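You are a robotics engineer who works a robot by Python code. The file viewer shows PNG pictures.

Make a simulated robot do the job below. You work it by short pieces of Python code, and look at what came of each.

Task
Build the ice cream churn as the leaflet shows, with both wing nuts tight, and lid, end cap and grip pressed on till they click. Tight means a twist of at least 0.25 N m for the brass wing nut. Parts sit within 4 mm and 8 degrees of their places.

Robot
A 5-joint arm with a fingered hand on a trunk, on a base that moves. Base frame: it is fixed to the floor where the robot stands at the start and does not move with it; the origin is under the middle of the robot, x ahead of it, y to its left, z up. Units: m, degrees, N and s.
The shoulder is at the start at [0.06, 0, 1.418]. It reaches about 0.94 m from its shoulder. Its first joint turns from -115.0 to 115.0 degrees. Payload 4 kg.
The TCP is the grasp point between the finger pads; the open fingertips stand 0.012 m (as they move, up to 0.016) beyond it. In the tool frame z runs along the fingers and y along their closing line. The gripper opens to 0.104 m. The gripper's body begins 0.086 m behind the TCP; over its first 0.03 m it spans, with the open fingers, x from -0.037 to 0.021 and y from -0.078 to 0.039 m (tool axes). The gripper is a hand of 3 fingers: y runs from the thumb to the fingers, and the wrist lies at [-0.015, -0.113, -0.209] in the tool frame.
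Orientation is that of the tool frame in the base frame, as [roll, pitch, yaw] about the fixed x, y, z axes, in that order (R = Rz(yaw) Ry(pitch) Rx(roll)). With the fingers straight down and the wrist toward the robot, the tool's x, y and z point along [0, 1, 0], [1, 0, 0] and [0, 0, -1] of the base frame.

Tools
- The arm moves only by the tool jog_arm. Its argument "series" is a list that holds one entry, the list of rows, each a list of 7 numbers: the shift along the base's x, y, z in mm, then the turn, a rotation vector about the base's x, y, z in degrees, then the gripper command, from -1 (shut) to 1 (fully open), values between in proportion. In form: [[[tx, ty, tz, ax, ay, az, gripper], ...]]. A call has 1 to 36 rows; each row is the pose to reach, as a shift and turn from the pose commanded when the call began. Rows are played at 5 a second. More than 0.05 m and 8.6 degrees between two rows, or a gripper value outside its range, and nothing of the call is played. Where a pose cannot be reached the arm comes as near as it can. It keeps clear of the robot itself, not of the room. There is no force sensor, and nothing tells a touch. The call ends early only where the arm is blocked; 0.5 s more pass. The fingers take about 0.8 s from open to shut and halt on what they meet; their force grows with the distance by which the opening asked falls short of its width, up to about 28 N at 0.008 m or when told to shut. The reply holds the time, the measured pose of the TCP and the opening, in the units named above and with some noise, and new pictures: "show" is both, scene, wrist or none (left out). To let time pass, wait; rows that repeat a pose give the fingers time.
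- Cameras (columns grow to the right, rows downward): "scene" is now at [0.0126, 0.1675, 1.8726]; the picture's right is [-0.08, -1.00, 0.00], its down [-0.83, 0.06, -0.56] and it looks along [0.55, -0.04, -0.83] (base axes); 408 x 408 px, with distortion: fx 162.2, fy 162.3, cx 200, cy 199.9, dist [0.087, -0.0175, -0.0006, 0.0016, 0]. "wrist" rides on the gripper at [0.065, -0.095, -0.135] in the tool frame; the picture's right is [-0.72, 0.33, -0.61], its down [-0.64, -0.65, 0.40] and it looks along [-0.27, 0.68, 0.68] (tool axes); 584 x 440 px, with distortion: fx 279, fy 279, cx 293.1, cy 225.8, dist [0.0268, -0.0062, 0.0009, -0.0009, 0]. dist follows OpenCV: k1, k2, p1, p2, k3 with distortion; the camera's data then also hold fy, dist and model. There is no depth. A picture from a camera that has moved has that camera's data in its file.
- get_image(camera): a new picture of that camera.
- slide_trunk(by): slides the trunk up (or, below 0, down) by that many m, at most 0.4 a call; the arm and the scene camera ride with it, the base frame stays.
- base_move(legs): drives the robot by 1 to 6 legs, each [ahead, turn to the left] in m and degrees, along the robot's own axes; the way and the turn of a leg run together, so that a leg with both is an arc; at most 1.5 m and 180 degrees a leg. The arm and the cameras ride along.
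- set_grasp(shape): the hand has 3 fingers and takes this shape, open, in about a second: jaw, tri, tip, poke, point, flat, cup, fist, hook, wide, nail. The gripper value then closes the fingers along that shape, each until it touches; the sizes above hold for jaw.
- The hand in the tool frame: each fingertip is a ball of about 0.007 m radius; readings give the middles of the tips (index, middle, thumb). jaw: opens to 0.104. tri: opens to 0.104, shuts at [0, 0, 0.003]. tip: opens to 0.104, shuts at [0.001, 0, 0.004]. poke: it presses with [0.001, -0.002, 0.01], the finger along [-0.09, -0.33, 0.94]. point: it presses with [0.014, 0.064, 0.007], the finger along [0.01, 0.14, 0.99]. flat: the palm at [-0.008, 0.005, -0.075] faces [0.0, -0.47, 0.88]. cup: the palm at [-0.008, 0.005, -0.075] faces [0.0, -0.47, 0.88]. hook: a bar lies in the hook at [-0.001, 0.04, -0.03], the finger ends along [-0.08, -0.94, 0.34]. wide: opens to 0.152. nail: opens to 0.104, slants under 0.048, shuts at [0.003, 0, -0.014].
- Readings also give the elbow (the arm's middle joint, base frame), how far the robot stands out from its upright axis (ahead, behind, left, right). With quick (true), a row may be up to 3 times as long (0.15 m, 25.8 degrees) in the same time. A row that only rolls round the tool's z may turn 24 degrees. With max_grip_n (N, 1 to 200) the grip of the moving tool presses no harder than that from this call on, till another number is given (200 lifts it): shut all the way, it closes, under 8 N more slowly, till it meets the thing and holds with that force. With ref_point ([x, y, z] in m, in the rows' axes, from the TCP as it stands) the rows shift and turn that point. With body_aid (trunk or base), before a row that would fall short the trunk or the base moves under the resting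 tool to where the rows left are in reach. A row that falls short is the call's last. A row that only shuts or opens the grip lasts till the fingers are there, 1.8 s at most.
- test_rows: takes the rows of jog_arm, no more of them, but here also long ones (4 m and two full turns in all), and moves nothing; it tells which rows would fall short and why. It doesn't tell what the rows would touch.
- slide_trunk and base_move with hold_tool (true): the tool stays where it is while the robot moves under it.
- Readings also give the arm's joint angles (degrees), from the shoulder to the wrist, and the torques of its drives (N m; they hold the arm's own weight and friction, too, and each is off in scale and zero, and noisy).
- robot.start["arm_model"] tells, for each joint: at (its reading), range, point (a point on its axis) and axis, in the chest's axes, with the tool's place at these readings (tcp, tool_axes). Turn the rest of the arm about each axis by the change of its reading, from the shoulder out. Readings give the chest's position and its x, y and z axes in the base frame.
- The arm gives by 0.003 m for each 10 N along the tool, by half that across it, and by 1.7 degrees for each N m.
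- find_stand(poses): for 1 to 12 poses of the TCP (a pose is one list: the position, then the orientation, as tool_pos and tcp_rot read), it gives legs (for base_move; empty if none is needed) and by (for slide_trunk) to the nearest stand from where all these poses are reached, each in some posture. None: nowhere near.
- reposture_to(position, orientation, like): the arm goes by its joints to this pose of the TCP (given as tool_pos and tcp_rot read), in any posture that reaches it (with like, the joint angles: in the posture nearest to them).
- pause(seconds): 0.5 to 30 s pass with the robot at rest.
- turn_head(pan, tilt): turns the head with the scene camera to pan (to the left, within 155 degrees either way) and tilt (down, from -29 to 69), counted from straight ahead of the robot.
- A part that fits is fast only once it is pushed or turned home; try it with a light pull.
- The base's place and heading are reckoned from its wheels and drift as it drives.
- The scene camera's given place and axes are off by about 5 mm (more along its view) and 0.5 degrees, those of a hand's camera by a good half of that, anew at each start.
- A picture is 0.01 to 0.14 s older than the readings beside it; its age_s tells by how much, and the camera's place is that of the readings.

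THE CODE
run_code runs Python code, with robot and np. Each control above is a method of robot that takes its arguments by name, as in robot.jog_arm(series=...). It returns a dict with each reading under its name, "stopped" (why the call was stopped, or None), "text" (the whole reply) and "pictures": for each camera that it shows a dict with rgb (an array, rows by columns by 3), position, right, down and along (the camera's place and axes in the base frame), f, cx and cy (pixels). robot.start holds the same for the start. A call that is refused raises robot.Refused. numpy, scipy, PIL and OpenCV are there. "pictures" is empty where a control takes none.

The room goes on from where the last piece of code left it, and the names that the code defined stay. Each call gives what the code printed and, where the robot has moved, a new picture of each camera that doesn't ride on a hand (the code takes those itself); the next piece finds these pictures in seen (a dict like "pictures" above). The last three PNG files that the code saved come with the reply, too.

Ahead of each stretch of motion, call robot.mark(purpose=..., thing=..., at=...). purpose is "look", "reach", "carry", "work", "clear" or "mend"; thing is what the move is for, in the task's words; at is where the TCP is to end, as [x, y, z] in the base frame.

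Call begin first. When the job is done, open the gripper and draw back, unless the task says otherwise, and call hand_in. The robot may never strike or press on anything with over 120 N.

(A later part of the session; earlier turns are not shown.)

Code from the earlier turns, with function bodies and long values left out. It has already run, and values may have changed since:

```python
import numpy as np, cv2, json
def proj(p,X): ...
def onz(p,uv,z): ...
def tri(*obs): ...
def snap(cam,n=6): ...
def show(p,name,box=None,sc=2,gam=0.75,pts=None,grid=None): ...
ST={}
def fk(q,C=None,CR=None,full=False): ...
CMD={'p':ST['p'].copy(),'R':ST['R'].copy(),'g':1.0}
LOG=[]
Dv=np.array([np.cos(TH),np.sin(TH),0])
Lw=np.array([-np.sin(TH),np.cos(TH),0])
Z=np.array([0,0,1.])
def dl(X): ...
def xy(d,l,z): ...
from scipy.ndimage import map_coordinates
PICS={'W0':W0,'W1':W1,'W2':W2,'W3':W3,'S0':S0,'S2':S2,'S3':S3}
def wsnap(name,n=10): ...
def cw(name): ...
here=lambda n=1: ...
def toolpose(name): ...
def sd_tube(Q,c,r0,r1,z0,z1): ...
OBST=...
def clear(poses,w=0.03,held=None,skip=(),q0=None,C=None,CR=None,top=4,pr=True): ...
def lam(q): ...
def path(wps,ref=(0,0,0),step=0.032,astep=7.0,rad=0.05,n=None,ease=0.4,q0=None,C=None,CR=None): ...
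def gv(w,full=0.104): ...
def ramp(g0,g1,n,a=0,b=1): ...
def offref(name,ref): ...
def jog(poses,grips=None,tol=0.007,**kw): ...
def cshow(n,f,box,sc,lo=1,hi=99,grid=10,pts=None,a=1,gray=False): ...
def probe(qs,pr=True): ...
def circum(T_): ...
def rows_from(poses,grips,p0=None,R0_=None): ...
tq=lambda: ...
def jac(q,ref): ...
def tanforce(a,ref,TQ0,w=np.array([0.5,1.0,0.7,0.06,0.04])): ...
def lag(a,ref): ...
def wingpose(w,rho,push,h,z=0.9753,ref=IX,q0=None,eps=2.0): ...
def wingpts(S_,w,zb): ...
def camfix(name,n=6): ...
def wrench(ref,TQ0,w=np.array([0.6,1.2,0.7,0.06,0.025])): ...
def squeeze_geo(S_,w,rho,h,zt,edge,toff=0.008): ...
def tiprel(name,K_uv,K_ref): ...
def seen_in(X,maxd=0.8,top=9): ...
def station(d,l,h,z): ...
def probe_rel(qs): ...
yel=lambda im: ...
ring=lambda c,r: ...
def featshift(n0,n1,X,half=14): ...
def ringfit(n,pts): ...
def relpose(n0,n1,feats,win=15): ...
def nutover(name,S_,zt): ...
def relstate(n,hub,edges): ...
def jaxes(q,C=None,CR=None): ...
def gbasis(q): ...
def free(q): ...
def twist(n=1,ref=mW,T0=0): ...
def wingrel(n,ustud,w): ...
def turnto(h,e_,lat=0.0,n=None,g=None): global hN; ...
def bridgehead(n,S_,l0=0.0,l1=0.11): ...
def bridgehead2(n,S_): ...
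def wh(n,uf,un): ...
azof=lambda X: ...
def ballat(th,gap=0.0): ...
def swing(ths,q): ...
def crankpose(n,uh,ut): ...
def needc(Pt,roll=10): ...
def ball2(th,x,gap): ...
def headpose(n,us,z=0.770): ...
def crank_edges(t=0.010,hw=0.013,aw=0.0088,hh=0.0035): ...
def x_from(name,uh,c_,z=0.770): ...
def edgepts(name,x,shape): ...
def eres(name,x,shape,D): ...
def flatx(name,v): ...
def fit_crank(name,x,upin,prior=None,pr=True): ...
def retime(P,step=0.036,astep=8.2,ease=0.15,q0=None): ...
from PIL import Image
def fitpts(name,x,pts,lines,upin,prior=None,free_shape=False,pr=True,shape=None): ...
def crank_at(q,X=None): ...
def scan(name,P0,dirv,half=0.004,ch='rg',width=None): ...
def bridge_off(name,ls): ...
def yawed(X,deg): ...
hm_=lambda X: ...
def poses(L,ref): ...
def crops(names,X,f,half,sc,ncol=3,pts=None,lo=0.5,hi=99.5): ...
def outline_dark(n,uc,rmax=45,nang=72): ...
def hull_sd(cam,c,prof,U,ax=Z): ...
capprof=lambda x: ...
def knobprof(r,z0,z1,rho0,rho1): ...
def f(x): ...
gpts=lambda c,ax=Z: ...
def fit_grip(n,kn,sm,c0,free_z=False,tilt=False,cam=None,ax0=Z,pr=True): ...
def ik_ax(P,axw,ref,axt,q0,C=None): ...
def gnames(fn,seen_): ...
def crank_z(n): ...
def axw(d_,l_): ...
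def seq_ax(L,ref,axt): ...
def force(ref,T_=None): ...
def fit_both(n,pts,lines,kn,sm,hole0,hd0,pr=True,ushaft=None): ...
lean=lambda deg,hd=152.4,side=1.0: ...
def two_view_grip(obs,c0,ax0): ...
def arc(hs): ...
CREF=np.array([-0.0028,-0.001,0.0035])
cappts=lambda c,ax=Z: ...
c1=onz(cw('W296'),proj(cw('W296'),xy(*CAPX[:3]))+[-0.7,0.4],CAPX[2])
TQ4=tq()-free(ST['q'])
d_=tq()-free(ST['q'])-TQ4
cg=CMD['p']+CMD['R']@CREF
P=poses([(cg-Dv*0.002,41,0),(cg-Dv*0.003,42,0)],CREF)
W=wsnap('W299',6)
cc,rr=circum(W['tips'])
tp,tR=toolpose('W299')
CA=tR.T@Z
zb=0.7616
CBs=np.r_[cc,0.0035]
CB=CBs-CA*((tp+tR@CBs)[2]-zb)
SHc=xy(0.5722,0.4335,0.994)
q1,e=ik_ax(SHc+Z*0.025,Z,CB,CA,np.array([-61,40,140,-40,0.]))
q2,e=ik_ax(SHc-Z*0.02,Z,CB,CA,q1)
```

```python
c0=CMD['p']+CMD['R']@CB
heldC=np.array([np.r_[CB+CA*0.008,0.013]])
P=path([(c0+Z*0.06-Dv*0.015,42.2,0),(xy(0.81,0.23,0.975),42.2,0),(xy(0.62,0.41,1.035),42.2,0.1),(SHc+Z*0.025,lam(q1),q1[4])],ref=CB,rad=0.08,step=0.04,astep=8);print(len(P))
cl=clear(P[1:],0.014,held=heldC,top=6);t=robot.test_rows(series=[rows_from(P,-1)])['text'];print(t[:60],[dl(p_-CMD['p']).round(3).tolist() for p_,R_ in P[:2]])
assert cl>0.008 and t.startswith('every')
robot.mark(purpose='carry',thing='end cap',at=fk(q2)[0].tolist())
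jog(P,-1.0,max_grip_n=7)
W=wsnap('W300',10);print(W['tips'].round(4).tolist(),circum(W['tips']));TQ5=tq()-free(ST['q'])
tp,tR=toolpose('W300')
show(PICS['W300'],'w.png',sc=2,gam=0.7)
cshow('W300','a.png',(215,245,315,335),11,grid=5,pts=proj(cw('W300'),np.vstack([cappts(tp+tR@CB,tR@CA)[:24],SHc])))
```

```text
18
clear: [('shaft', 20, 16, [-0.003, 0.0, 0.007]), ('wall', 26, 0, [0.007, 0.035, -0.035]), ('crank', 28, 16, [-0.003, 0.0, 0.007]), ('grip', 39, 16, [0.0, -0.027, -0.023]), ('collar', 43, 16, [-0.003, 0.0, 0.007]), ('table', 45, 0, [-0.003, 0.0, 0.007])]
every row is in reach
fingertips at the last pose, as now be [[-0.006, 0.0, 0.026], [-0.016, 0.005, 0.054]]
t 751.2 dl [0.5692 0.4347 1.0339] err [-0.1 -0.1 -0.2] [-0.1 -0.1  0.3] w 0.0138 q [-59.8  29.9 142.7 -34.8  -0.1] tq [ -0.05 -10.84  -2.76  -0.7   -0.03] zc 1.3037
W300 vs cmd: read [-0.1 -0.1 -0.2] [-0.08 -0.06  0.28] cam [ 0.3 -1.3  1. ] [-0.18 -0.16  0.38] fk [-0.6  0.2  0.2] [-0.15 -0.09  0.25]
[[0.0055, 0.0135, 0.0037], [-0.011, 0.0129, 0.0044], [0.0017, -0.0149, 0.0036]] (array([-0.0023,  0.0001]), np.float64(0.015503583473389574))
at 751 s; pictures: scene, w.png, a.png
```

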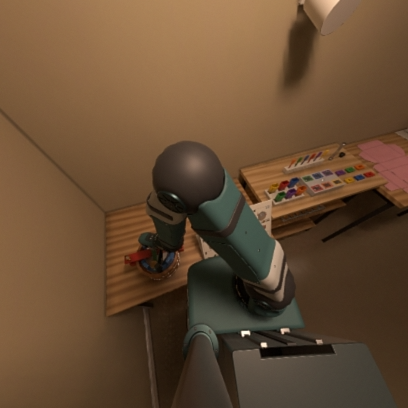

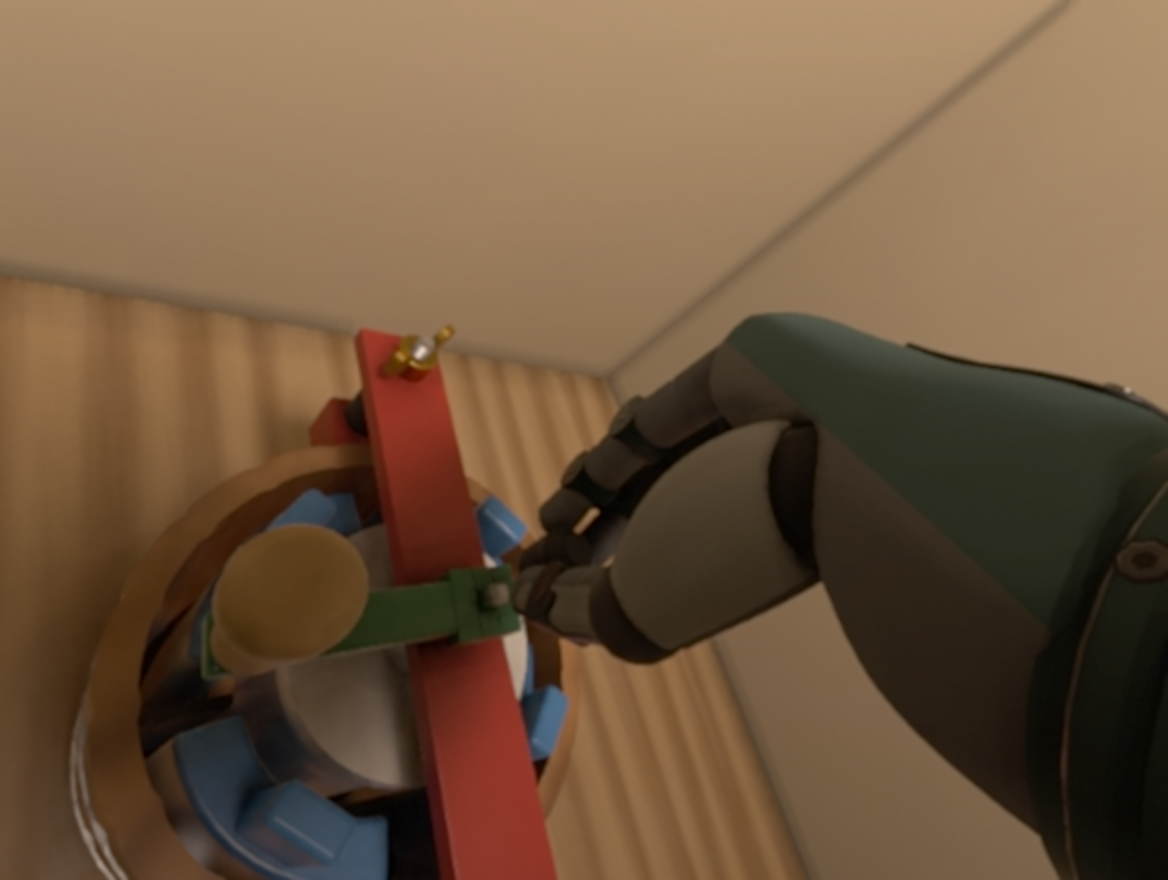

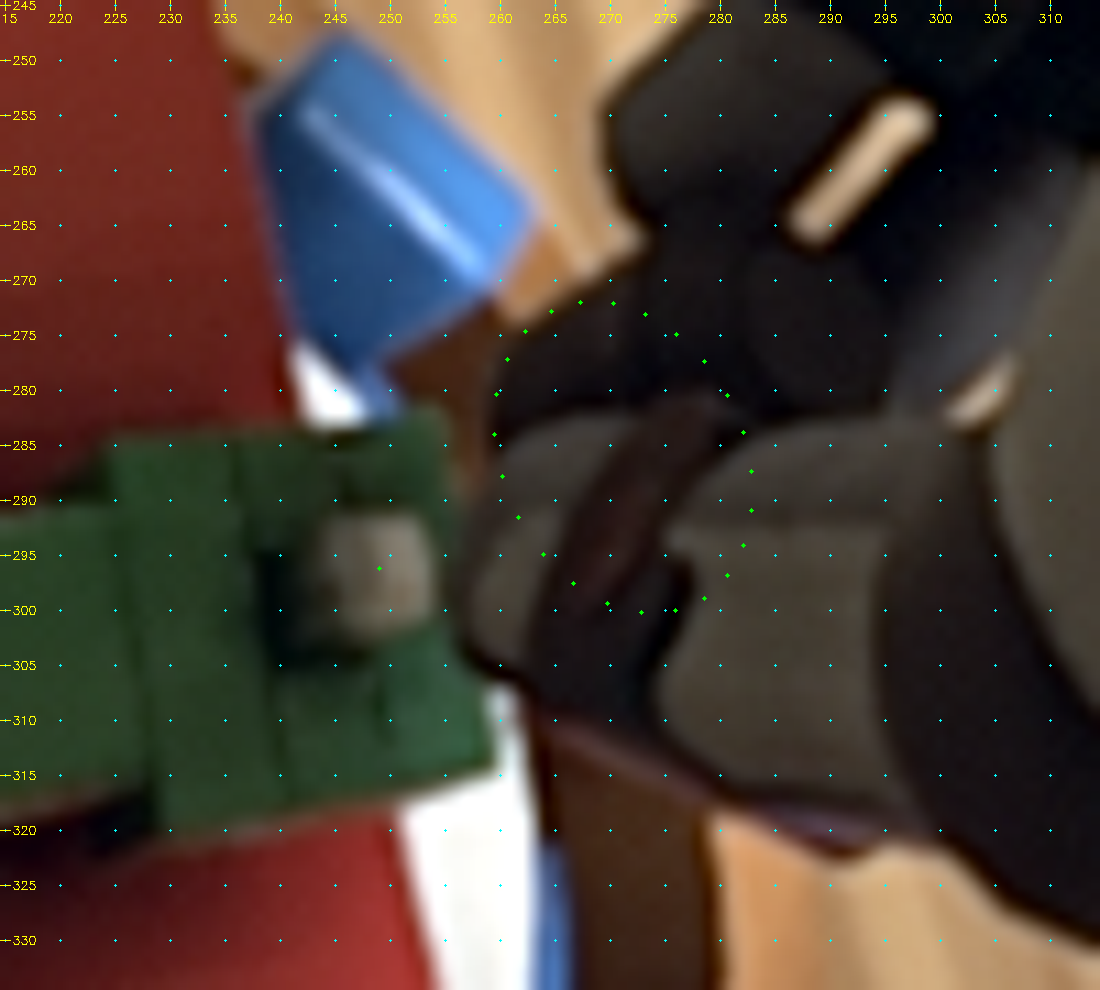

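```python
W=wsnap('W301',24)
cshow('W301','a.png',(232,280,264,312),30,grid=2,lo=1,hi=93)
im=PICS['W301']['rgb'];show(np.clip(im/45.*255,0,255),'b.png',(252,256,304,296),sc=20,gam=0.8,grid=2,pts=proj(cw('W301'),cappts(tp+tR@CB,tR@CA)))
for u in[(250.7,296),(250,296.3)]: print(dl(onz(cw('W301'),u,0.994)))
print(dl(tp+tR@CB))
```

```text
W301 vs cmd: read [-0.1 -0.1 -0.2] [-0.08 -0.06  0.28] cam [ 0.3 -1.3  1. ] [-0.18 -0.16  0.38] fk [-0.6  0.2  0.2] [-0.15 -0.09  0.25]
[0.5737 0.4334 0.994 ]
[0.573  0.4333 0.994 ]
[0.5729 0.4323 1.0201]
at 751 s; pictures: a.png, b.png
```

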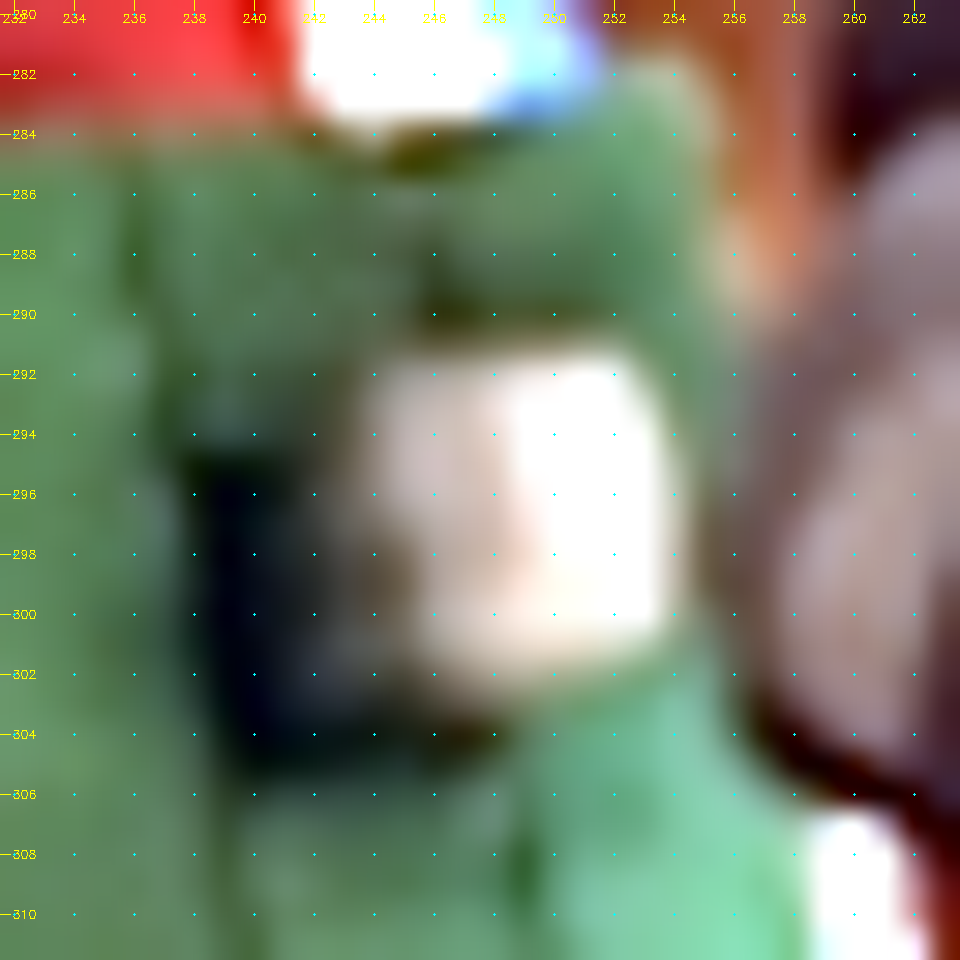

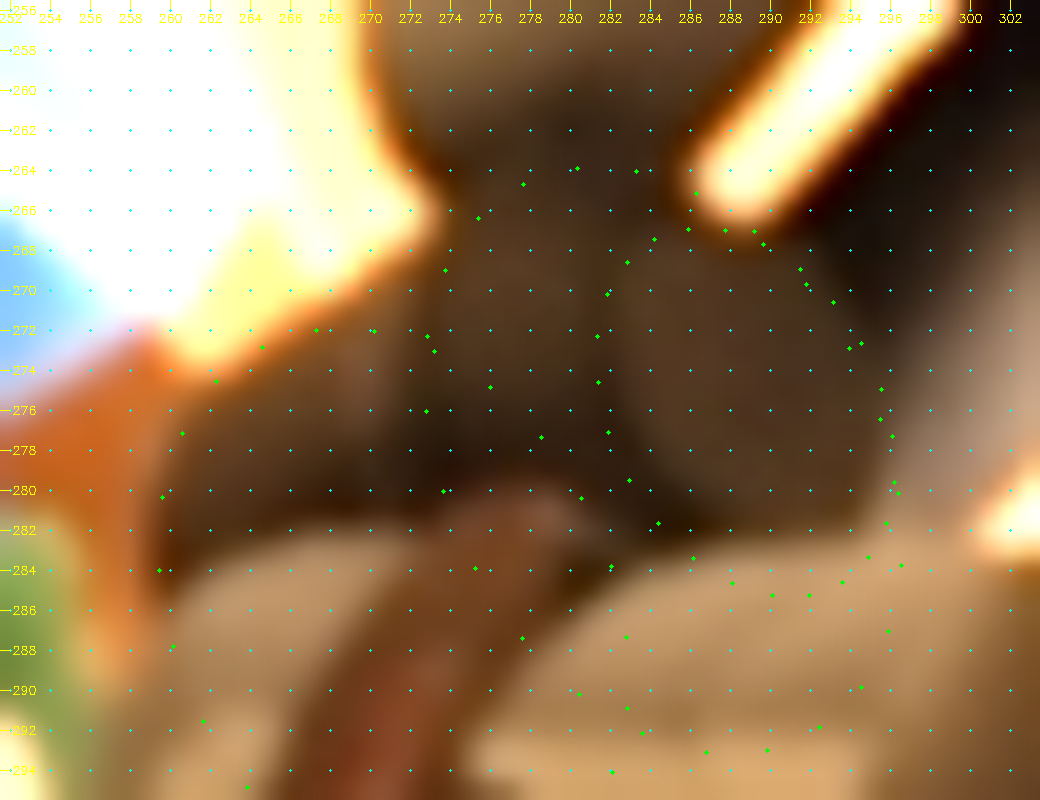

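```python
CB=np.array([-0.0027,0.0001,0.0152]);tp,tR=toolpose('W301')
SHc=onz(cw('W301'),(251.2,295.5),0.9945)-offref('W301',CB);print(dl(SHc),dl(CMD['p']+CMD['R']@CB))
S_xy=SHc*[1,1,0]
def capto(zs): return poses([(S_xy+Z*z,lam(q1),q1[4]) for z in zs],CB)
jog(capto([1.012,1.003,0.997,0.9935,0.9905]),-1.0)
F_=force(CB,TQ5);W=wsnap('W302',4);print('F',F_,(tq()-free(ST['q'])-TQ5).round(2),W['tips'].round(4).tolist())
if F_>-2.0:
    jog(capto([0.9875,0.985,0.983]),-1.0)
    F_=force(CB,TQ5);W=wsnap('W303',6);print('F',F_,(tq()-free(ST['q'])-TQ5).round(2),W['tips'].round(4).tolist())
    cshow('W303','b.png',(90,225,320,345),5)
cshow('W302','a.png',(90,225,320,345),5)
```

```text
[0.5732 0.4348 0.9934] [0.5723 0.4339 1.019 ]
t 752.7 dl [0.5709 0.4342 1.0056] err [ 0.2 -1.5 -0. ] [-0.1 -0.1  0.3] w 0.0134 q [-59.7  36.1 140.9 -39.2   0. ] tq [  0.17 -11.98  -2.34  -0.5   -0.03] zc 1.3037
W302 vs cmd: read [ 0.2 -1.5 -0. ] [-0.07 -0.06  0.31] cam [ 0.6 -0.8 -1.5] [-0.16 -0.15  0.3 ] fk [ 0.2 -0.1  0. ] [-0.08 -0.05  0.11]
F -1.0455874952282604 [ 0.22 -0.27 -0.16  0.2   0.  ] [[0.006, 0.0126, 0.0044], [-0.011, 0.0129, 0.0044], [0.0017, -0.0149, 0.0036]]
t 753.8 dl [0.571  0.4348 0.9964] err [ 0.5 -0.9 -1.7] [-0.1 -0.1  0.3] w 0.0145 q [-59.8  37.5 140.5 -40.1   0. ] tq [  0.39 -11.89  -2.08  -0.55  -0.06] zc 1.3037
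W303 vs cmd: read [ 0.5 -0.9 -1.7] [-0.08 -0.06  0.3 ] cam [ 0.6 -1.2 -0.1] [-0.1  -0.14  0.32] fk [-0.7  0.3  0.7] [-0.13  0.02  0.21]
F -0.8942137802514043 [ 0.44 -0.01 -0.03  0.15 -0.03] [[0.0058, 0.0132, 0.0028], [-0.011, 0.0129, 0.0044], [0.0008, -0.0139, 0.0029]]
at 754 s; pictures: scene, b.png, a.png
```

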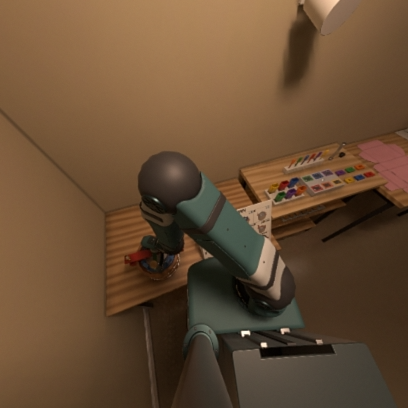

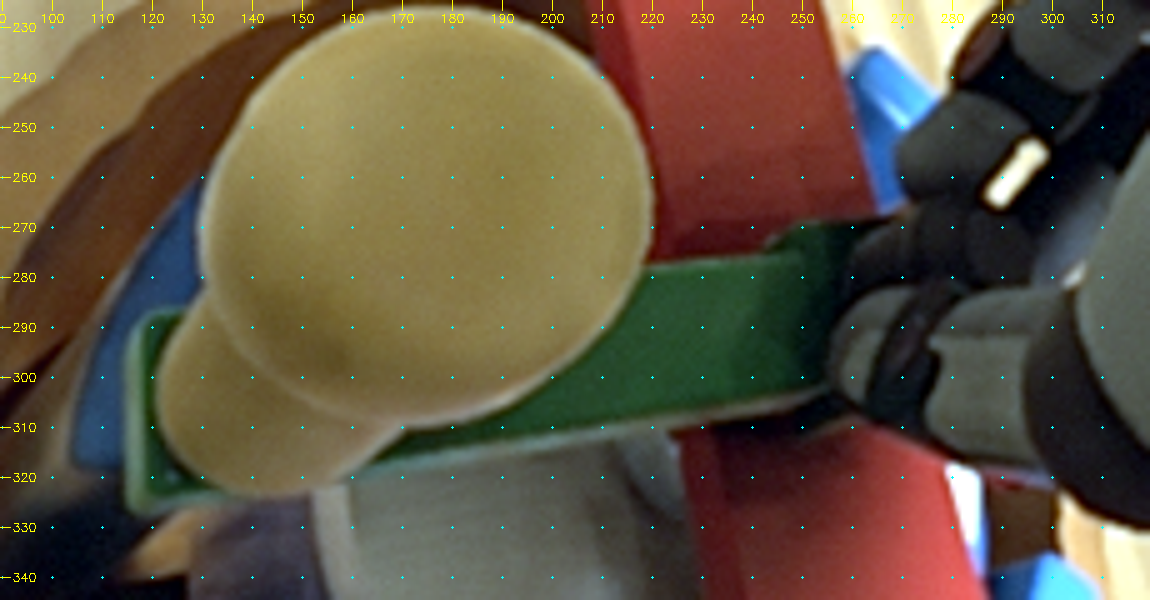

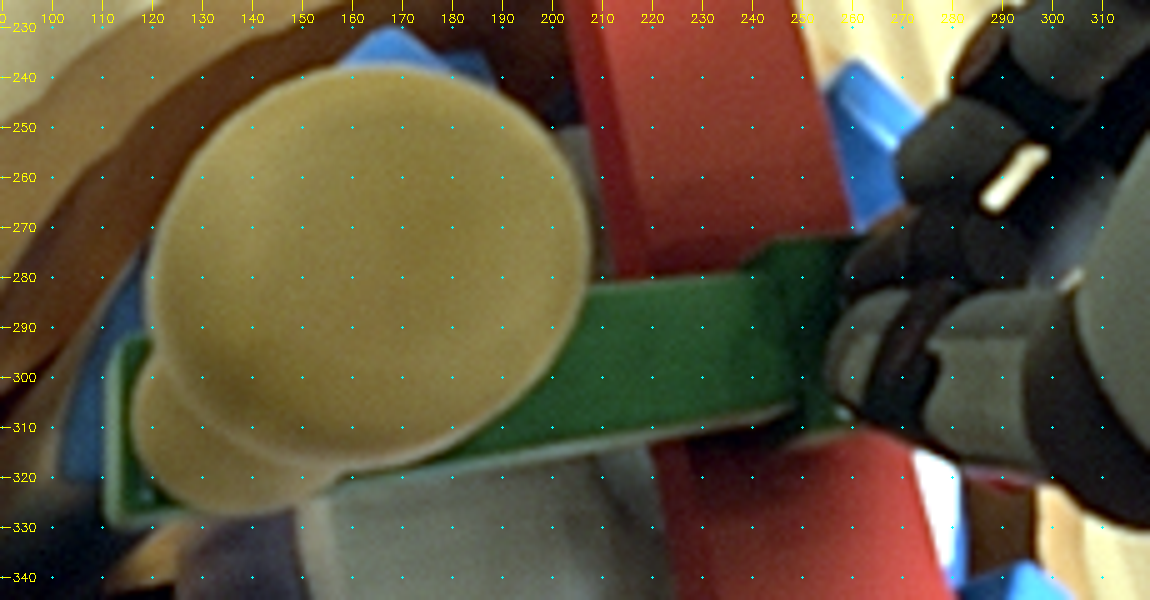

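```python
robot.mark(purpose='work',thing='end cap',at=capto([0.98])[0][0].tolist())
def rep(n,k=3):
    W=wsnap(n,k);F_=force(CB,TQ5);tp,tR=toolpose(n);print('   F %.1f'%F_,(tq()-free(ST['q'])-TQ5).round(2),'base z cam %.4f'%(tp+tR@CB)[2],W['tips'].round(4).tolist());return F_
jog(capto([0.982,0.980,0.978]),-1.0,tol=0.014,max_grip_n=14);F_=rep('W304');last='W304'
for k,z in enumerate([0.9755,0.9735]):
    if F_<-15 or ST['width']<0.009: break
    jog(capto([z+0.001,z]),-1.0,tol=0.016);F_=rep('W%d'%(305+k));last='W%d'%(305+k)
zs=(toolpose(last)[0]+toolpose(last)[1]@CB)[2];zs=(zs+(fk(ST['q'])[0]+fk(ST['q'])[1]@CB)[2])/2;print('seat',zs)
if ST['width']>=0.009:
    jog(capto([zs-0.002,zs+0.001,zs+0.003,zs+0.0045]),-1.0,max_grip_n=10);rep('W307')
    jog(capto([zs+0.002,zs,zs-0.0015]),-1.0);rep('W308')
    jog(capto([zs-0.0005]),gv(0.028));rep('W309',8)
    cshow('W307','b.png',(90,215,320,345),5);cshow('W309','c.png',(90,215,320,345),5)
cshow(last,'a.png',(90,215,320,345),5)
```

```text
t 754.5 dl [0.5695 0.4362 0.995 ] err [-0.6  0.8  1.9] [-0.  -0.1  0.3] w 0.0145 q [-59.8  38.2 140.2 -40.6   0. ] tq [ 0.34 -9.11 -1.26 -0.06 -0.08] zc 1.3038
W304 vs cmd: read [-0.6  0.8  1.9] [-0.03 -0.14  0.3 ] cam [0.8 1.4 2.2] [ 0.01 -0.22  0.35] fk [-0.3  0.6  3. ] [-0.08 -0.07  0.21]
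   F -5.0 [ 0.39  2.87  0.74  0.64 -0.05] base z cam 0.9802 [[0.0062, 0.0124, 0.0027], [-0.0102, 0.012, 0.0029], [0.0009, -0.0127, 0.002]]
t 755.0 dl [0.5695 0.4359 0.9942] err [-0.7  0.5  3.6] [-0.  -0.1  0.3] w 0.0144 q [-59.8  38.4 140.1 -40.8   0. ] tq [ 0.15 -9.33 -1.27  0.1  -0.09] zc 1.3039
W305 vs cmd: read [-0.7  0.5  3.6] [-0.04 -0.12  0.3 ] cam [1.4 1.2 4.7] [ 0.04 -0.29  0.25] fk [-0.8  1.1  4.9] [-0.03 -0.15  0.21]
   F -5.9 [ 0.2   2.68  0.72  0.8  -0.06] base z cam 0.9802 [[0.0062, 0.0124, 0.0027], [-0.0102, 0.012, 0.0029], [0.0009, -0.0127, 0.002]]
t 755.7 dl [0.5694 0.436  0.994 ] err [-0.8  0.7  5.4] [-0.   0.   0.4] w 0.0145 q [-59.9  38.4 140.  -40.5   0.1] tq [ 0.55 -7.14 -1.56  0.15 -0.16] zc 1.304
W306 vs cmd: read [-0.8  0.7  5.4] [-0.01  0.02  0.4 ] cam [-0.5  0.8  6.4] [-0.1  -0.06  0.32] fk [-1.5  1.4  6.9] [-0.06  0.04  0.33]
   F -6.9 [ 0.6   4.88  0.44  0.85 -0.13] base z cam 0.9799 [[0.0062, 0.0124, 0.0027], [-0.0113, 0.0127, 0.0026], [0.0011, -0.0125, 0.0018]]
seat 0.9801446035777387
t 756.9 dl [0.5705 0.4369 0.9984] err [ 0.5  1.2 -1.4] [-0.2  0.1  0.3] w 0.0123 q [-59.8  37.4 140.4 -39.9   0. ] tq [  0.54 -13.72  -3.06  -0.92  -0.03] zc 1.302
W307 vs cmd: read [ 0.5  1.2 -1.4] [-0.16  0.08  0.29] cam [ 0.9  0.4 -1.7] [-0.14 -0.06  0.42] fk [ 0.4  0.6 -2.1] [-0.17  0.08  0.3 ]
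   F 2.3 [ 0.59 -1.83 -0.98 -0.22  0.  ] base z cam 0.9830 [[0.0055, 0.0125, 0.0046], [-0.011, 0.0117, 0.004], [-0.0005, -0.0141, 0.0031]]
t 757.7 dl [0.5709 0.4353 0.9952] err [ 0.5 -0.4  1.4] [-0.1  0.   0.1] w 0.0123 q [-59.7  38.2 140.2 -40.5   0. ] tq [ -0.02 -10.27  -2.33  -0.43  -0.05] zc 1.3022
W308 vs cmd: read [ 0.5 -0.4  1.4] [-0.12  0.02  0.06] cam [2.1 0.4 1.3] [-0.12 -0.2   0.15] fk [ 0.3 -0.4  0.4] [-0.12  0.01  0.07]
   F -2.1 [ 0.03  1.71 -0.33  0.27 -0.02] base z cam 0.9799 [[0.0055, 0.0125, 0.0046], [-0.0111, 0.012, 0.0034], [0.001, -0.0128, 0.0027]]
t 758.4 dl [0.571  0.4357 0.9953] err [ 0.7 -0.   0.5] [-0.1  0.   0.1] w 0.0175 q [-59.8  38.2 140.2 -40.5   0. ] tq [ -0.04 -10.86  -1.96  -0.42  -0.05] zc 1.302
W309 vs cmd: read [ 0.7 -0.   0.5] [-0.13  0.04  0.06] cam [ 1.5  0.5 -0.4] [-0.17 -0.08  0.15] fk [ 0.1  0.3 -0.8] [-0.14  0.04  0.16]
   F -2.1 [ 0.01  1.12  0.04  0.28 -0.02] base z cam 0.9793 [[0.0059, 0.015, 0.004], [-0.0108, 0.0169, 0.0038], [0.0007, -0.0157, 0.0036]]
at 758 s; pictures: scene, b.png, c.png, a.png
```

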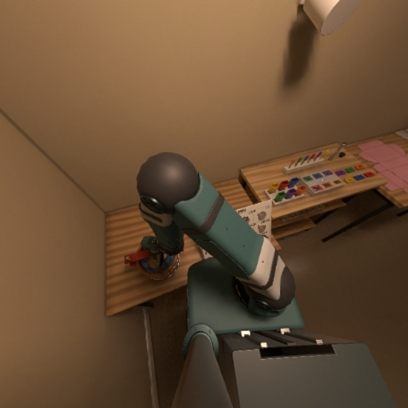

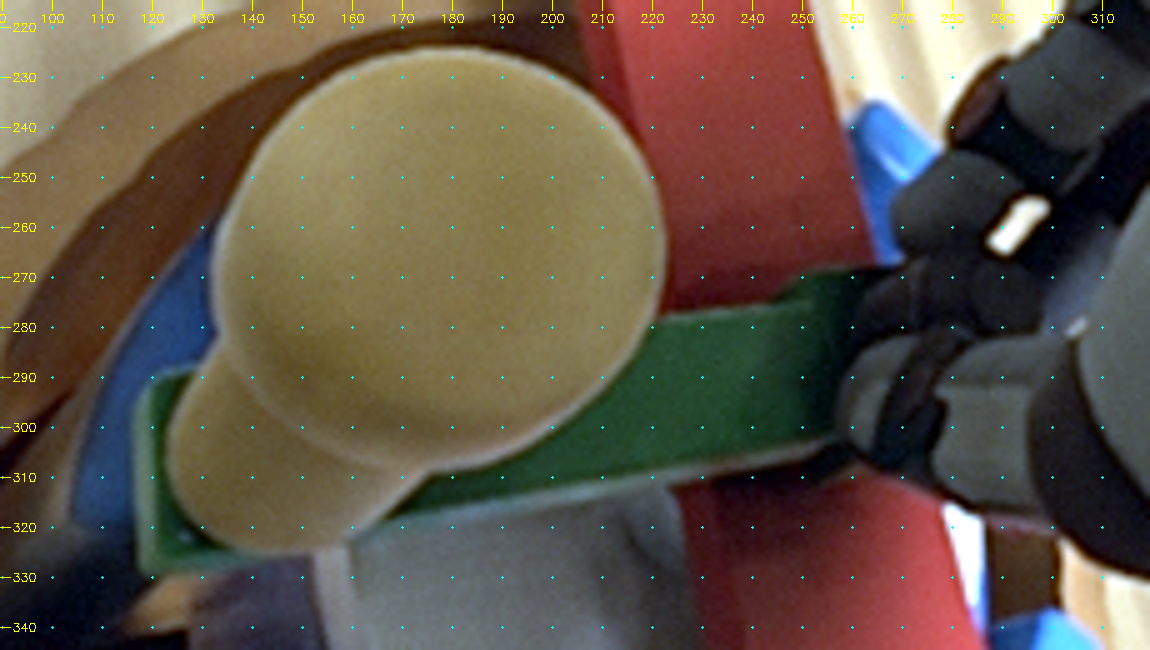

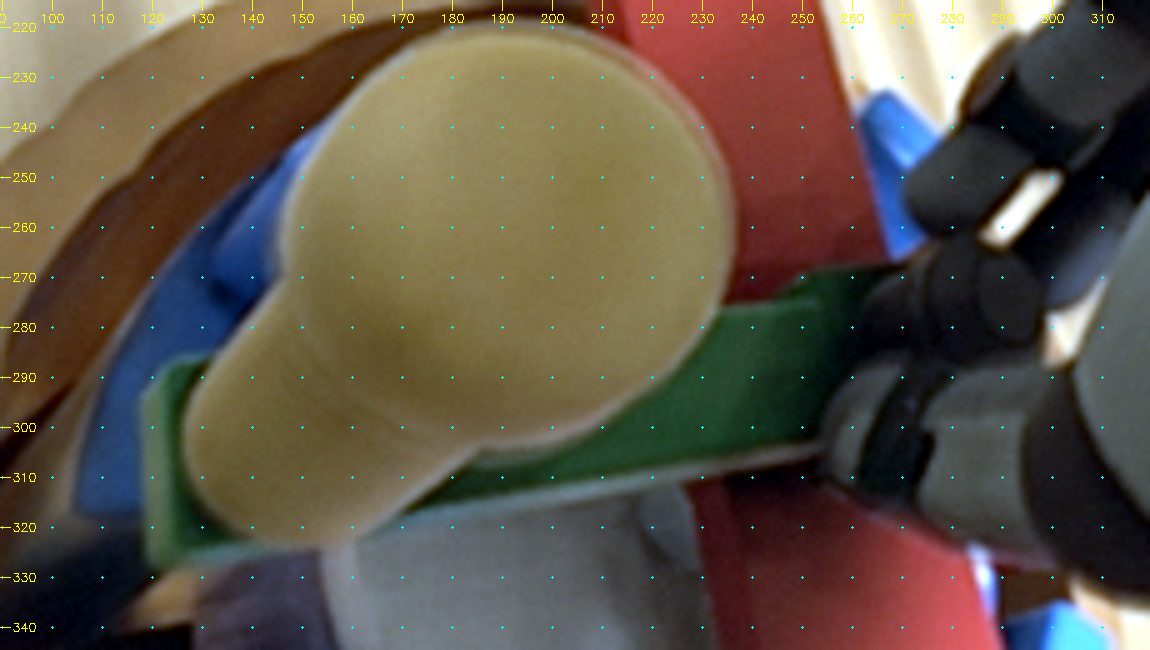

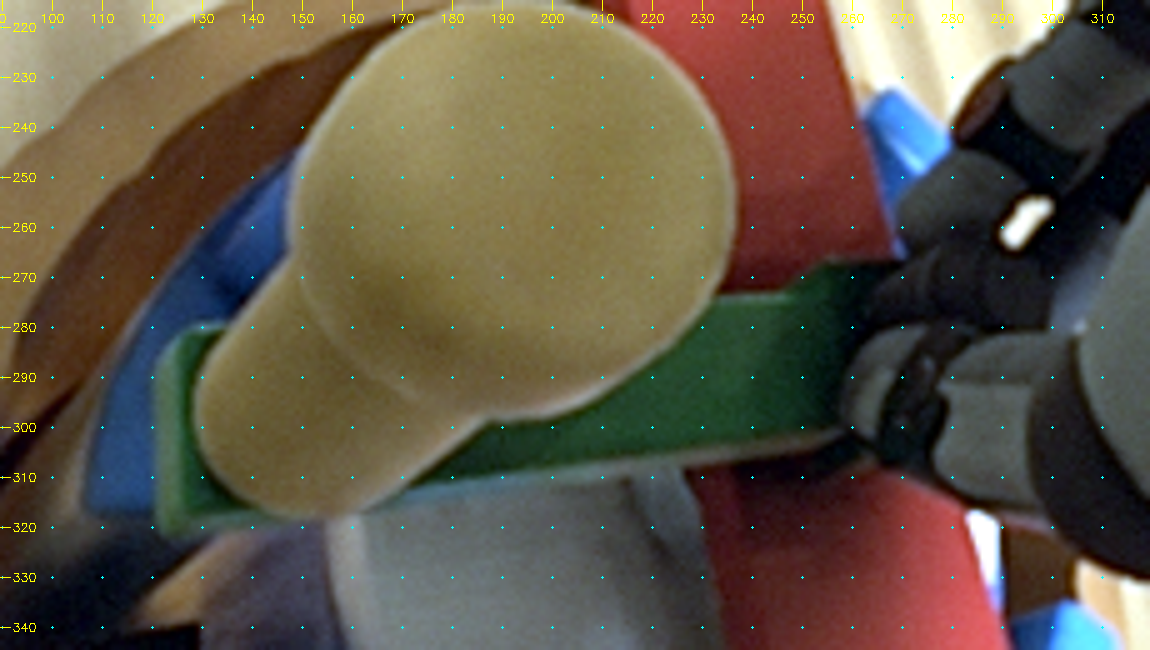

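```python
r=robot.get_image(camera='wrist');print({k:r[k] for k in r if k in('clock','width','fingertips')})
W=wsnap('W310',12)
cshow('W310','a.png',(90,205,330,345),5)
im=PICS['W310']['rgb'];show(np.clip(im/60.*255,0,255),'b.png',(236,250,310,320),sc=14,gam=0.8,grid=5)
show(PICS['W310'],'w.png',sc=2,gam=0.7)
```

```text
{}
W310 vs cmd: read [ 0.7 -0.   0.5] [-0.13  0.04  0.06] cam [ 1.   0.3 -0.6] [-0.2  -0.05  0.16] fk [ 0.1  0.3 -0.8] [-0.14  0.04  0.16]
at 758 s; pictures: a.png, b.png, w.png
```

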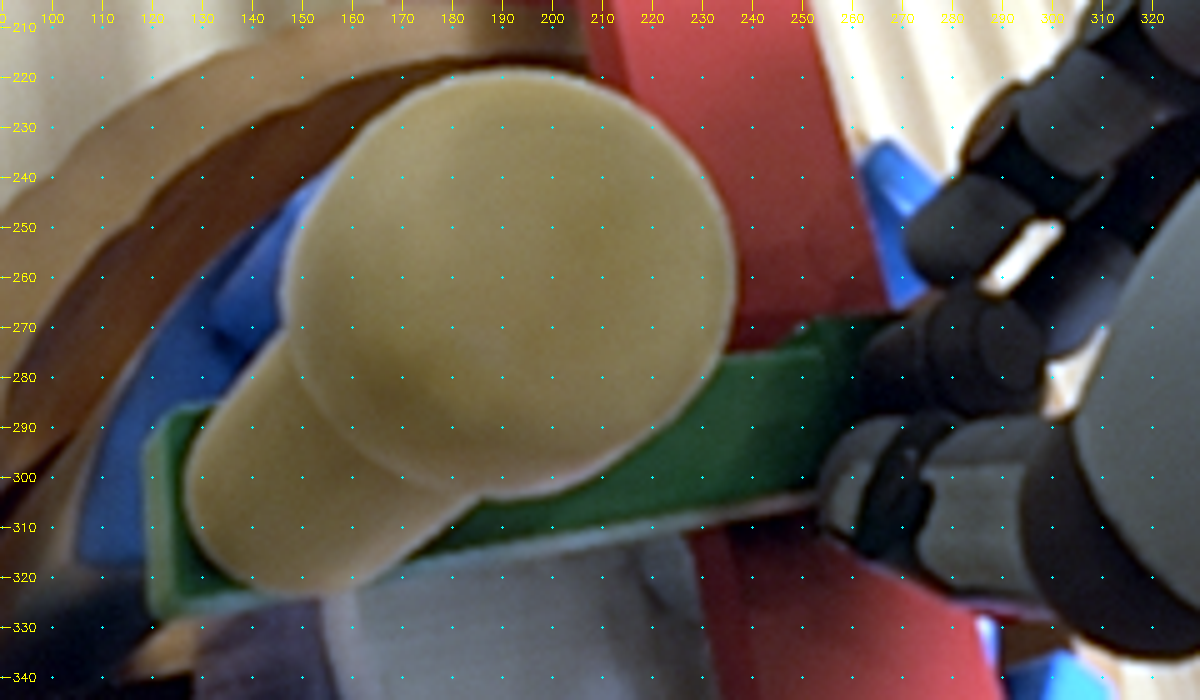

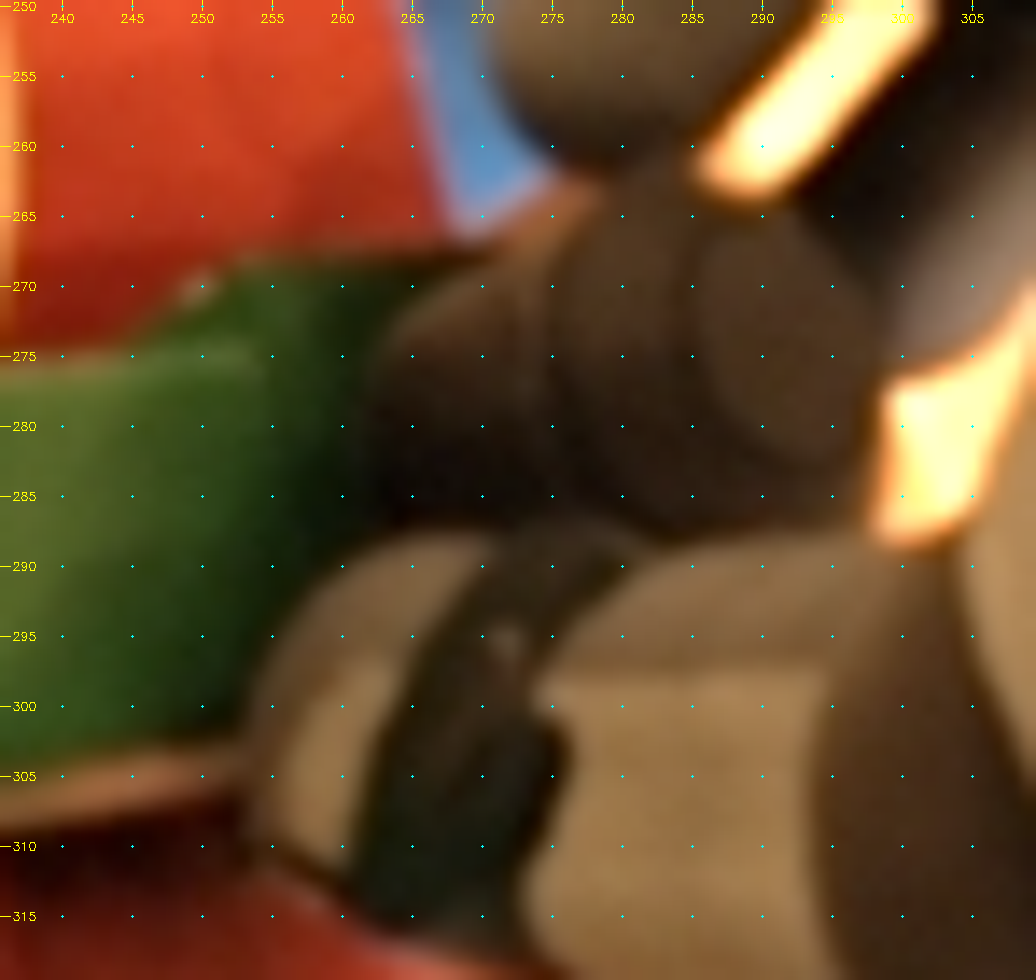

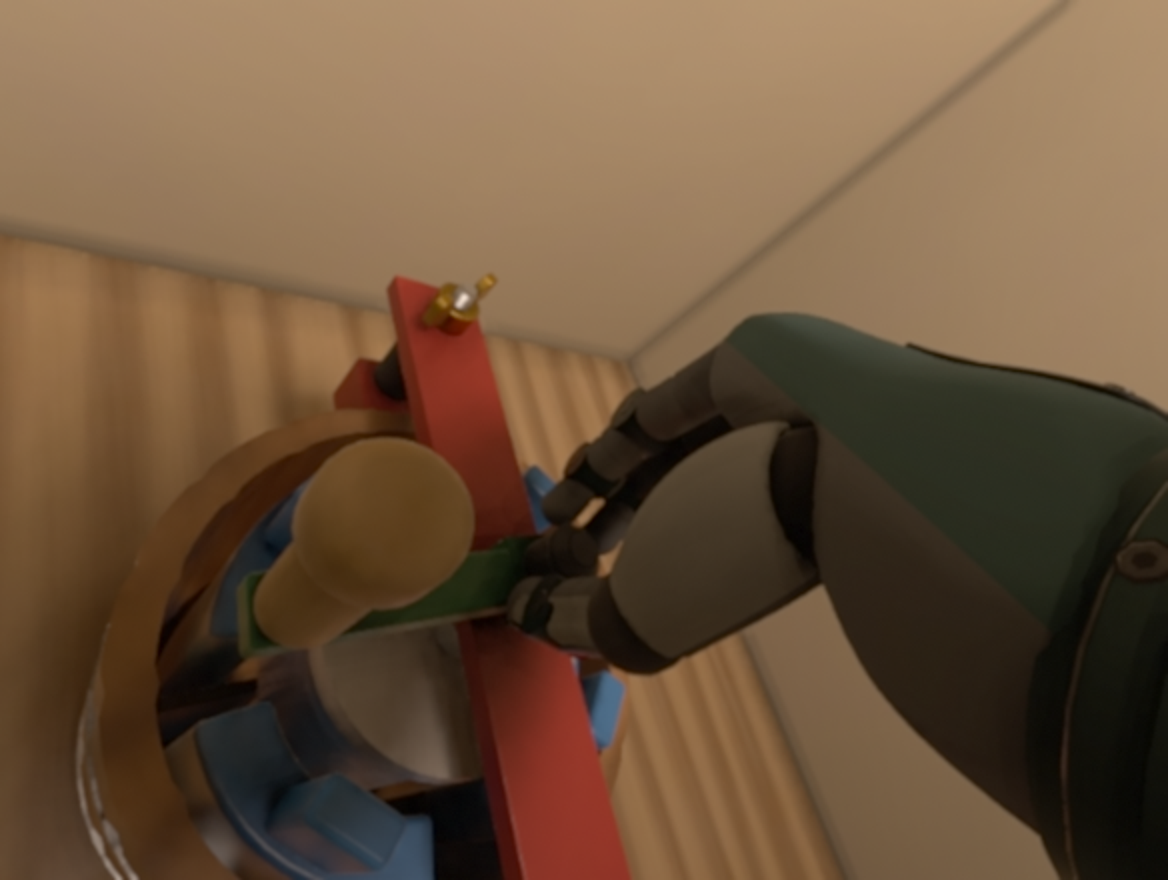

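```python
c0=CMD['p']+CMD['R']@CB
P=path([(c0+Z*0.06,42,0),(xy(0.65,0.40,1.085),38,0)],ref=CB,rad=0.04,step=0.03,ease=0.6);print(len(P))
OBST['shaft']=lambda Q:sd_tube(Q,[0.573,0.434],0,0.0105,0.96,1.0)
OBST['grip']=lambda Q:np.minimum(sd_tube(Q,[0.498,0.437],0,0.012,0.975,1.025),sd_tube(Q,[0.497,0.437],0,0.016,1.017,1.039))
cl=clear(P[1:],0.06,top=4);print([dl(p_-CMD['p']).round(3).tolist() for p_,R_ in P[:3]]);assert cl>0.01
robot.mark(purpose='clear',thing='end cap',at=P[-1][0].tolist())
jog(P,ramp(gv(0.03),gv(0.07),len(P),0,0.7),max_grip_n=200)
W=wsnap('W311',16)
show(PICS['W311'],'w.png',sc=2,gam=0.7)
u=proj(cw('W311'),xy(0.545,0.435,0.99)).round().astype(int);print(u)
cshow('W311','a.png',(max(u[0]-95,0),u[1]-65,u[0]+75,u[1]+65),7,grid=10)
```

```text
6
clear: [('grip', 31, 0, [0.0, -0.04, -0.01]), ('shaft', 46, 0, [0.0, -0.04, -0.01]), ('crank', 52, 0, [0.0, -0.04, -0.01]), ('collar', 71, 0, [0.0, -0.04, -0.01])]
[[0.0, 0.0, 0.017], [0.001, -0.001, 0.043], [0.017, -0.007, 0.069]]
t 760.2 dl [0.6469 0.403  1.0989] err [-1.   1.3 -1.3] [ 0.2  0.1 -0.1] w 0.068 q [-49.9  19.5 134.8 -12.3   0.3] tq [  0.96 -10.23  -4.94  -0.64  -0.08] zc 1.3021
W311 vs cmd: read [-1.   1.3 -1.3] [ 0.19  0.08 -0.07] cam [-0.5  1.9  0.1] [0.14 0.02 0.01] fk [-0.4  1.2 -1.2] [ 0.17  0.08 -0.1 ]
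[ 48 331]
at 760 s; pictures: scene, w.png, a.png
```

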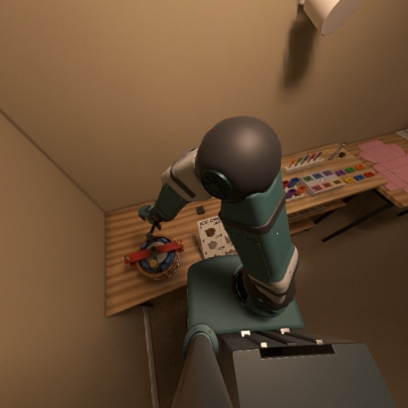

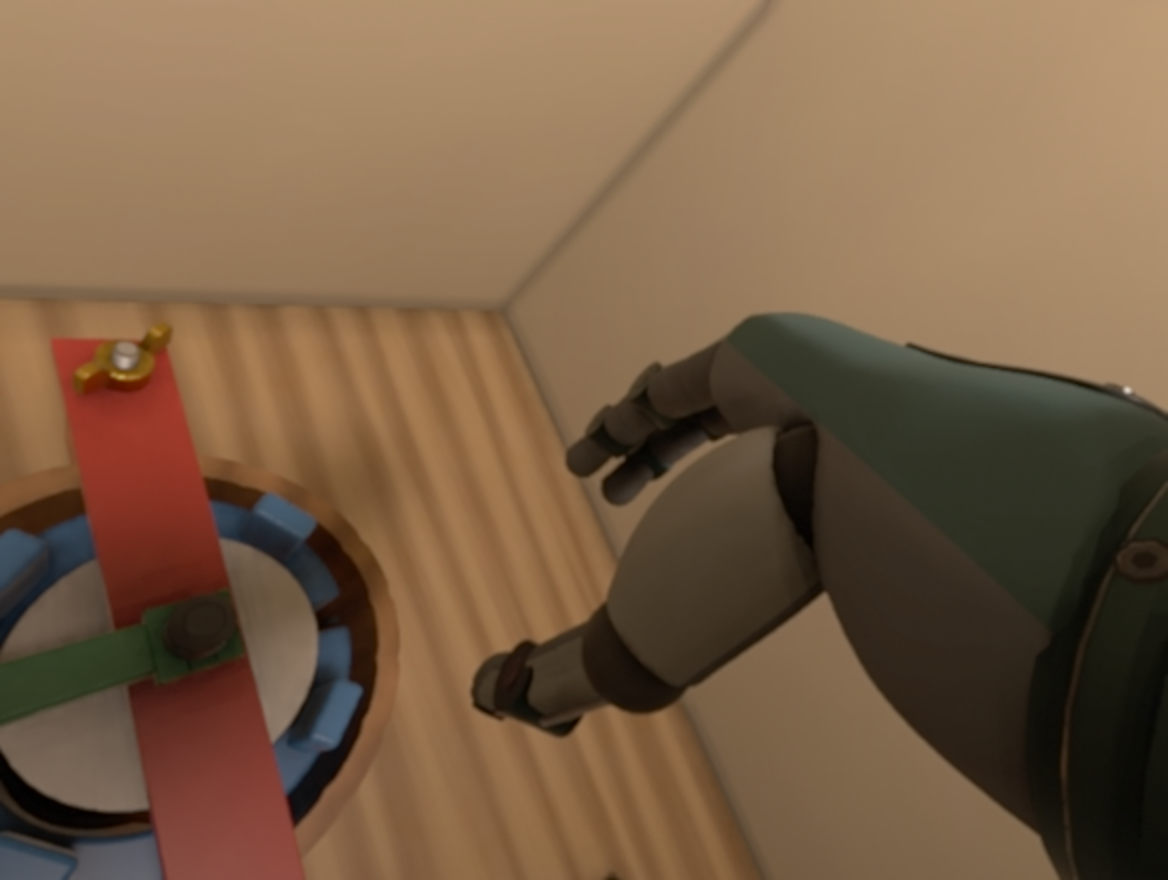

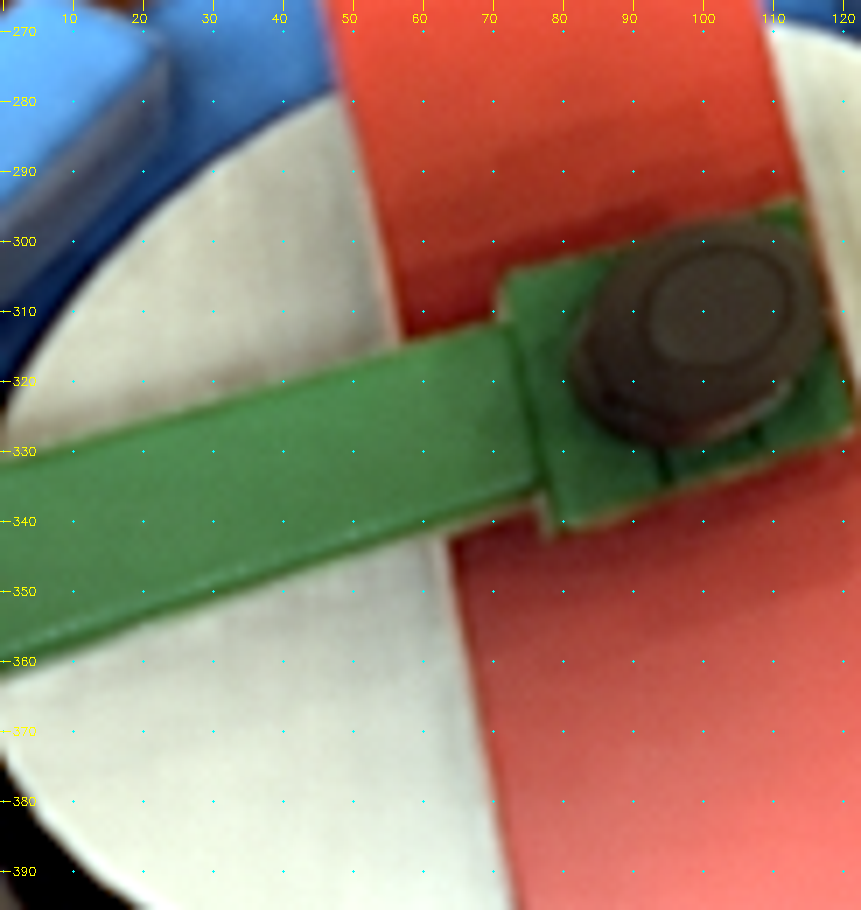

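```python
pa,pb_=cw('W310'),cw('W311')
X,e=tri((pa,(291.7,273.7)),(pb_,(102.3,309)));print('cap top',dl(X).round(4),(e*1e3).round(1))
X,e=tri((pa,(252.3,267.7)),(pb_,(72.3,304)));print('head corner',dl(X).round(4),(e*1e3).round(1))
X,e=tri((pa,(232.5,148.7)),(pb_,(63,175.5)));print('stud L top',dl(X).round(4),(e*1e3).round(1))
# grip and crank end in W310
kn310=[(193,218.3),(172,222.7),(153,243),(145.6,264),(215,222.5),(230,237),(236.6,260),(231,281),(214,297),(192,304.3),(165,297)]
sm310=[(138,280),(129,293),(126.5,304),(131,316),(148,323),(163,320.5),(177,309.5)]
c,ax=fit_grip('W310',kn310,sm310,xy(0.498,0.437,0.9807),True,True);print('grip base',dl(c).round(4),'axis',dl(ax).round(3),'tilt %.1f'%np.degrees(np.arccos(ax[2])))
E1=[onz(pb_,u,0.9807) for u in[(2,331),(70,311.3)]];print('crank heading',np.degrees(np.arctan2(*dl(E1[0]-E1[1])[1::-1])))
E2=[onz(pb_,u,0.9627) for u in[(45.5,267),(73,394)]];print('bridge heading',np.degrees(np.arctan2(*dl(E2[0]-E2[1])[1::-1])))
def topview(n,X,half=0.032,res=0.0002):
    g=np.arange(-half,half,res);A,B=np.meshgrid(-g,-g,indexing='ij');U=proj(cw(n),X+A.reshape(-1,1)*Dv+B.reshape(-1,1)*Lw);im=PICS[n]['rgb'].astype(float)
    a_=np.stack([map_coordinates(im[...,k],U[:,::-1].T,order=1).reshape(A.shape) for k in range(3)],-1);a_=(255*np.clip(a_/np.percentile(a_,99.5),0,1)**0.7).astype(np.uint8).copy();cv2.putText(a_,n,(5,20),0,0.7,(255,255,255),2);return a_
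NL=xy(0.578,0.555,0.978);NR=xy(0.5675,0.315,0.978)
print([ (n,u) for _,n,u in seen_in(NL,0.4,14)]);print([ (n,u) for _,n,u in seen_in(NR,0.4,14)])
Image.fromarray(np.vstack([np.hstack([topview(n,NL) for n in('W252','W253','W300','W311')]),np.hstack([topview(n,NR) for n in('W263','W272','W282','W295')])])).save('a.png')
S_=snap('scene',12);show(S_,'b.png',(100,165,280,300),sc=7,gam=0.7)
```

```text
cap top [0.5729 0.4354 1.0017] [0.4 0.4]
head corner [0.5614 0.4489 0.9806] [0.5 0.5]
stud L top [0.5804 0.5566 0.976 ] [1.3 1.3]
W310 res [-2.1  0.5  0.5  1.2  2.8  0.6 -2.9 -0.1  3.4  0.9 -2.7 -0.9 -1.8  0.1  2.1 -1.1 -0.1 -2.1]
grip base [0.4983 0.4383 0.982 ] axis [-0.034  0.     0.999] tilt 1.9
crank heading 178.25160606986285
bridge heading 87.59239577783063
[('W25', [217.0, 116.0]), ('W195', [297.0, 300.0]), ('W194', [299.0, 298.0]), ('W196', [295.0, 296.0]), ('W197', [293.0, 298.0]), ('W198', [293.0, 294.0]), ('W83', [79.0, 90.0]), ('W248', [283.0, 276.0]), ('W249', [283.0, 279.0]), ('W10', [253.0, 16.0]), ('W183', [277.0, 267.0]), ('W184', [270.0, 271.0]), ('W247', [284.0, 275.0]), ('W250', [284.0, 279.0])]
[('W58', [253.0, 142.0]), ('W226', [270.0, 288.0]), ('W231', [288.0, 316.0]), ('W232', [289.0, 315.0]), ('W233', [285.0, 318.0]), ('W234', [287.0, 317.0]), ('W235', [288.0, 321.0]), ('W236', [292.0, 321.0]), ('W237', [292.0, 321.0]), ('W238', [290.0, 320.0]), ('W225', [266.0, 283.0]), ('W224', [264.0, 288.0]), ('W240', [282.0, 281.0]), ('W241', [282.0, 280.0])]
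code571:13: RuntimeWarning: invalid value encountered in divide
  a_=np.stack([map_coordinates(im[...,k],U[:,::-1].T,order=1).reshape(A.shape) for k in range(3)],-1);a_=(255*np.clip(a_/np.percentile(a_,99.5),0,1)**0.7).astype(np.uint8).copy();cv2.putText(a_,n,(5,20),0,0.7,(255,255,255),2);return a_
code571:13: RuntimeWarning: invalid value encountered in cast
  a_=np.stack([map_coordinates(im[...,k],U[:,::-1].T,order=1).reshape(A.shape) for k in range(3)],-1);a_=(255*np.clip(a_/np.percentile(a_,99.5),0,1)**0.7).astype(np.uint8).copy();cv2.putText(a_,n,(5,20),0,0.7,(255,255,255),2);return a_
at 760 s; pictures: a.png, b.png
```

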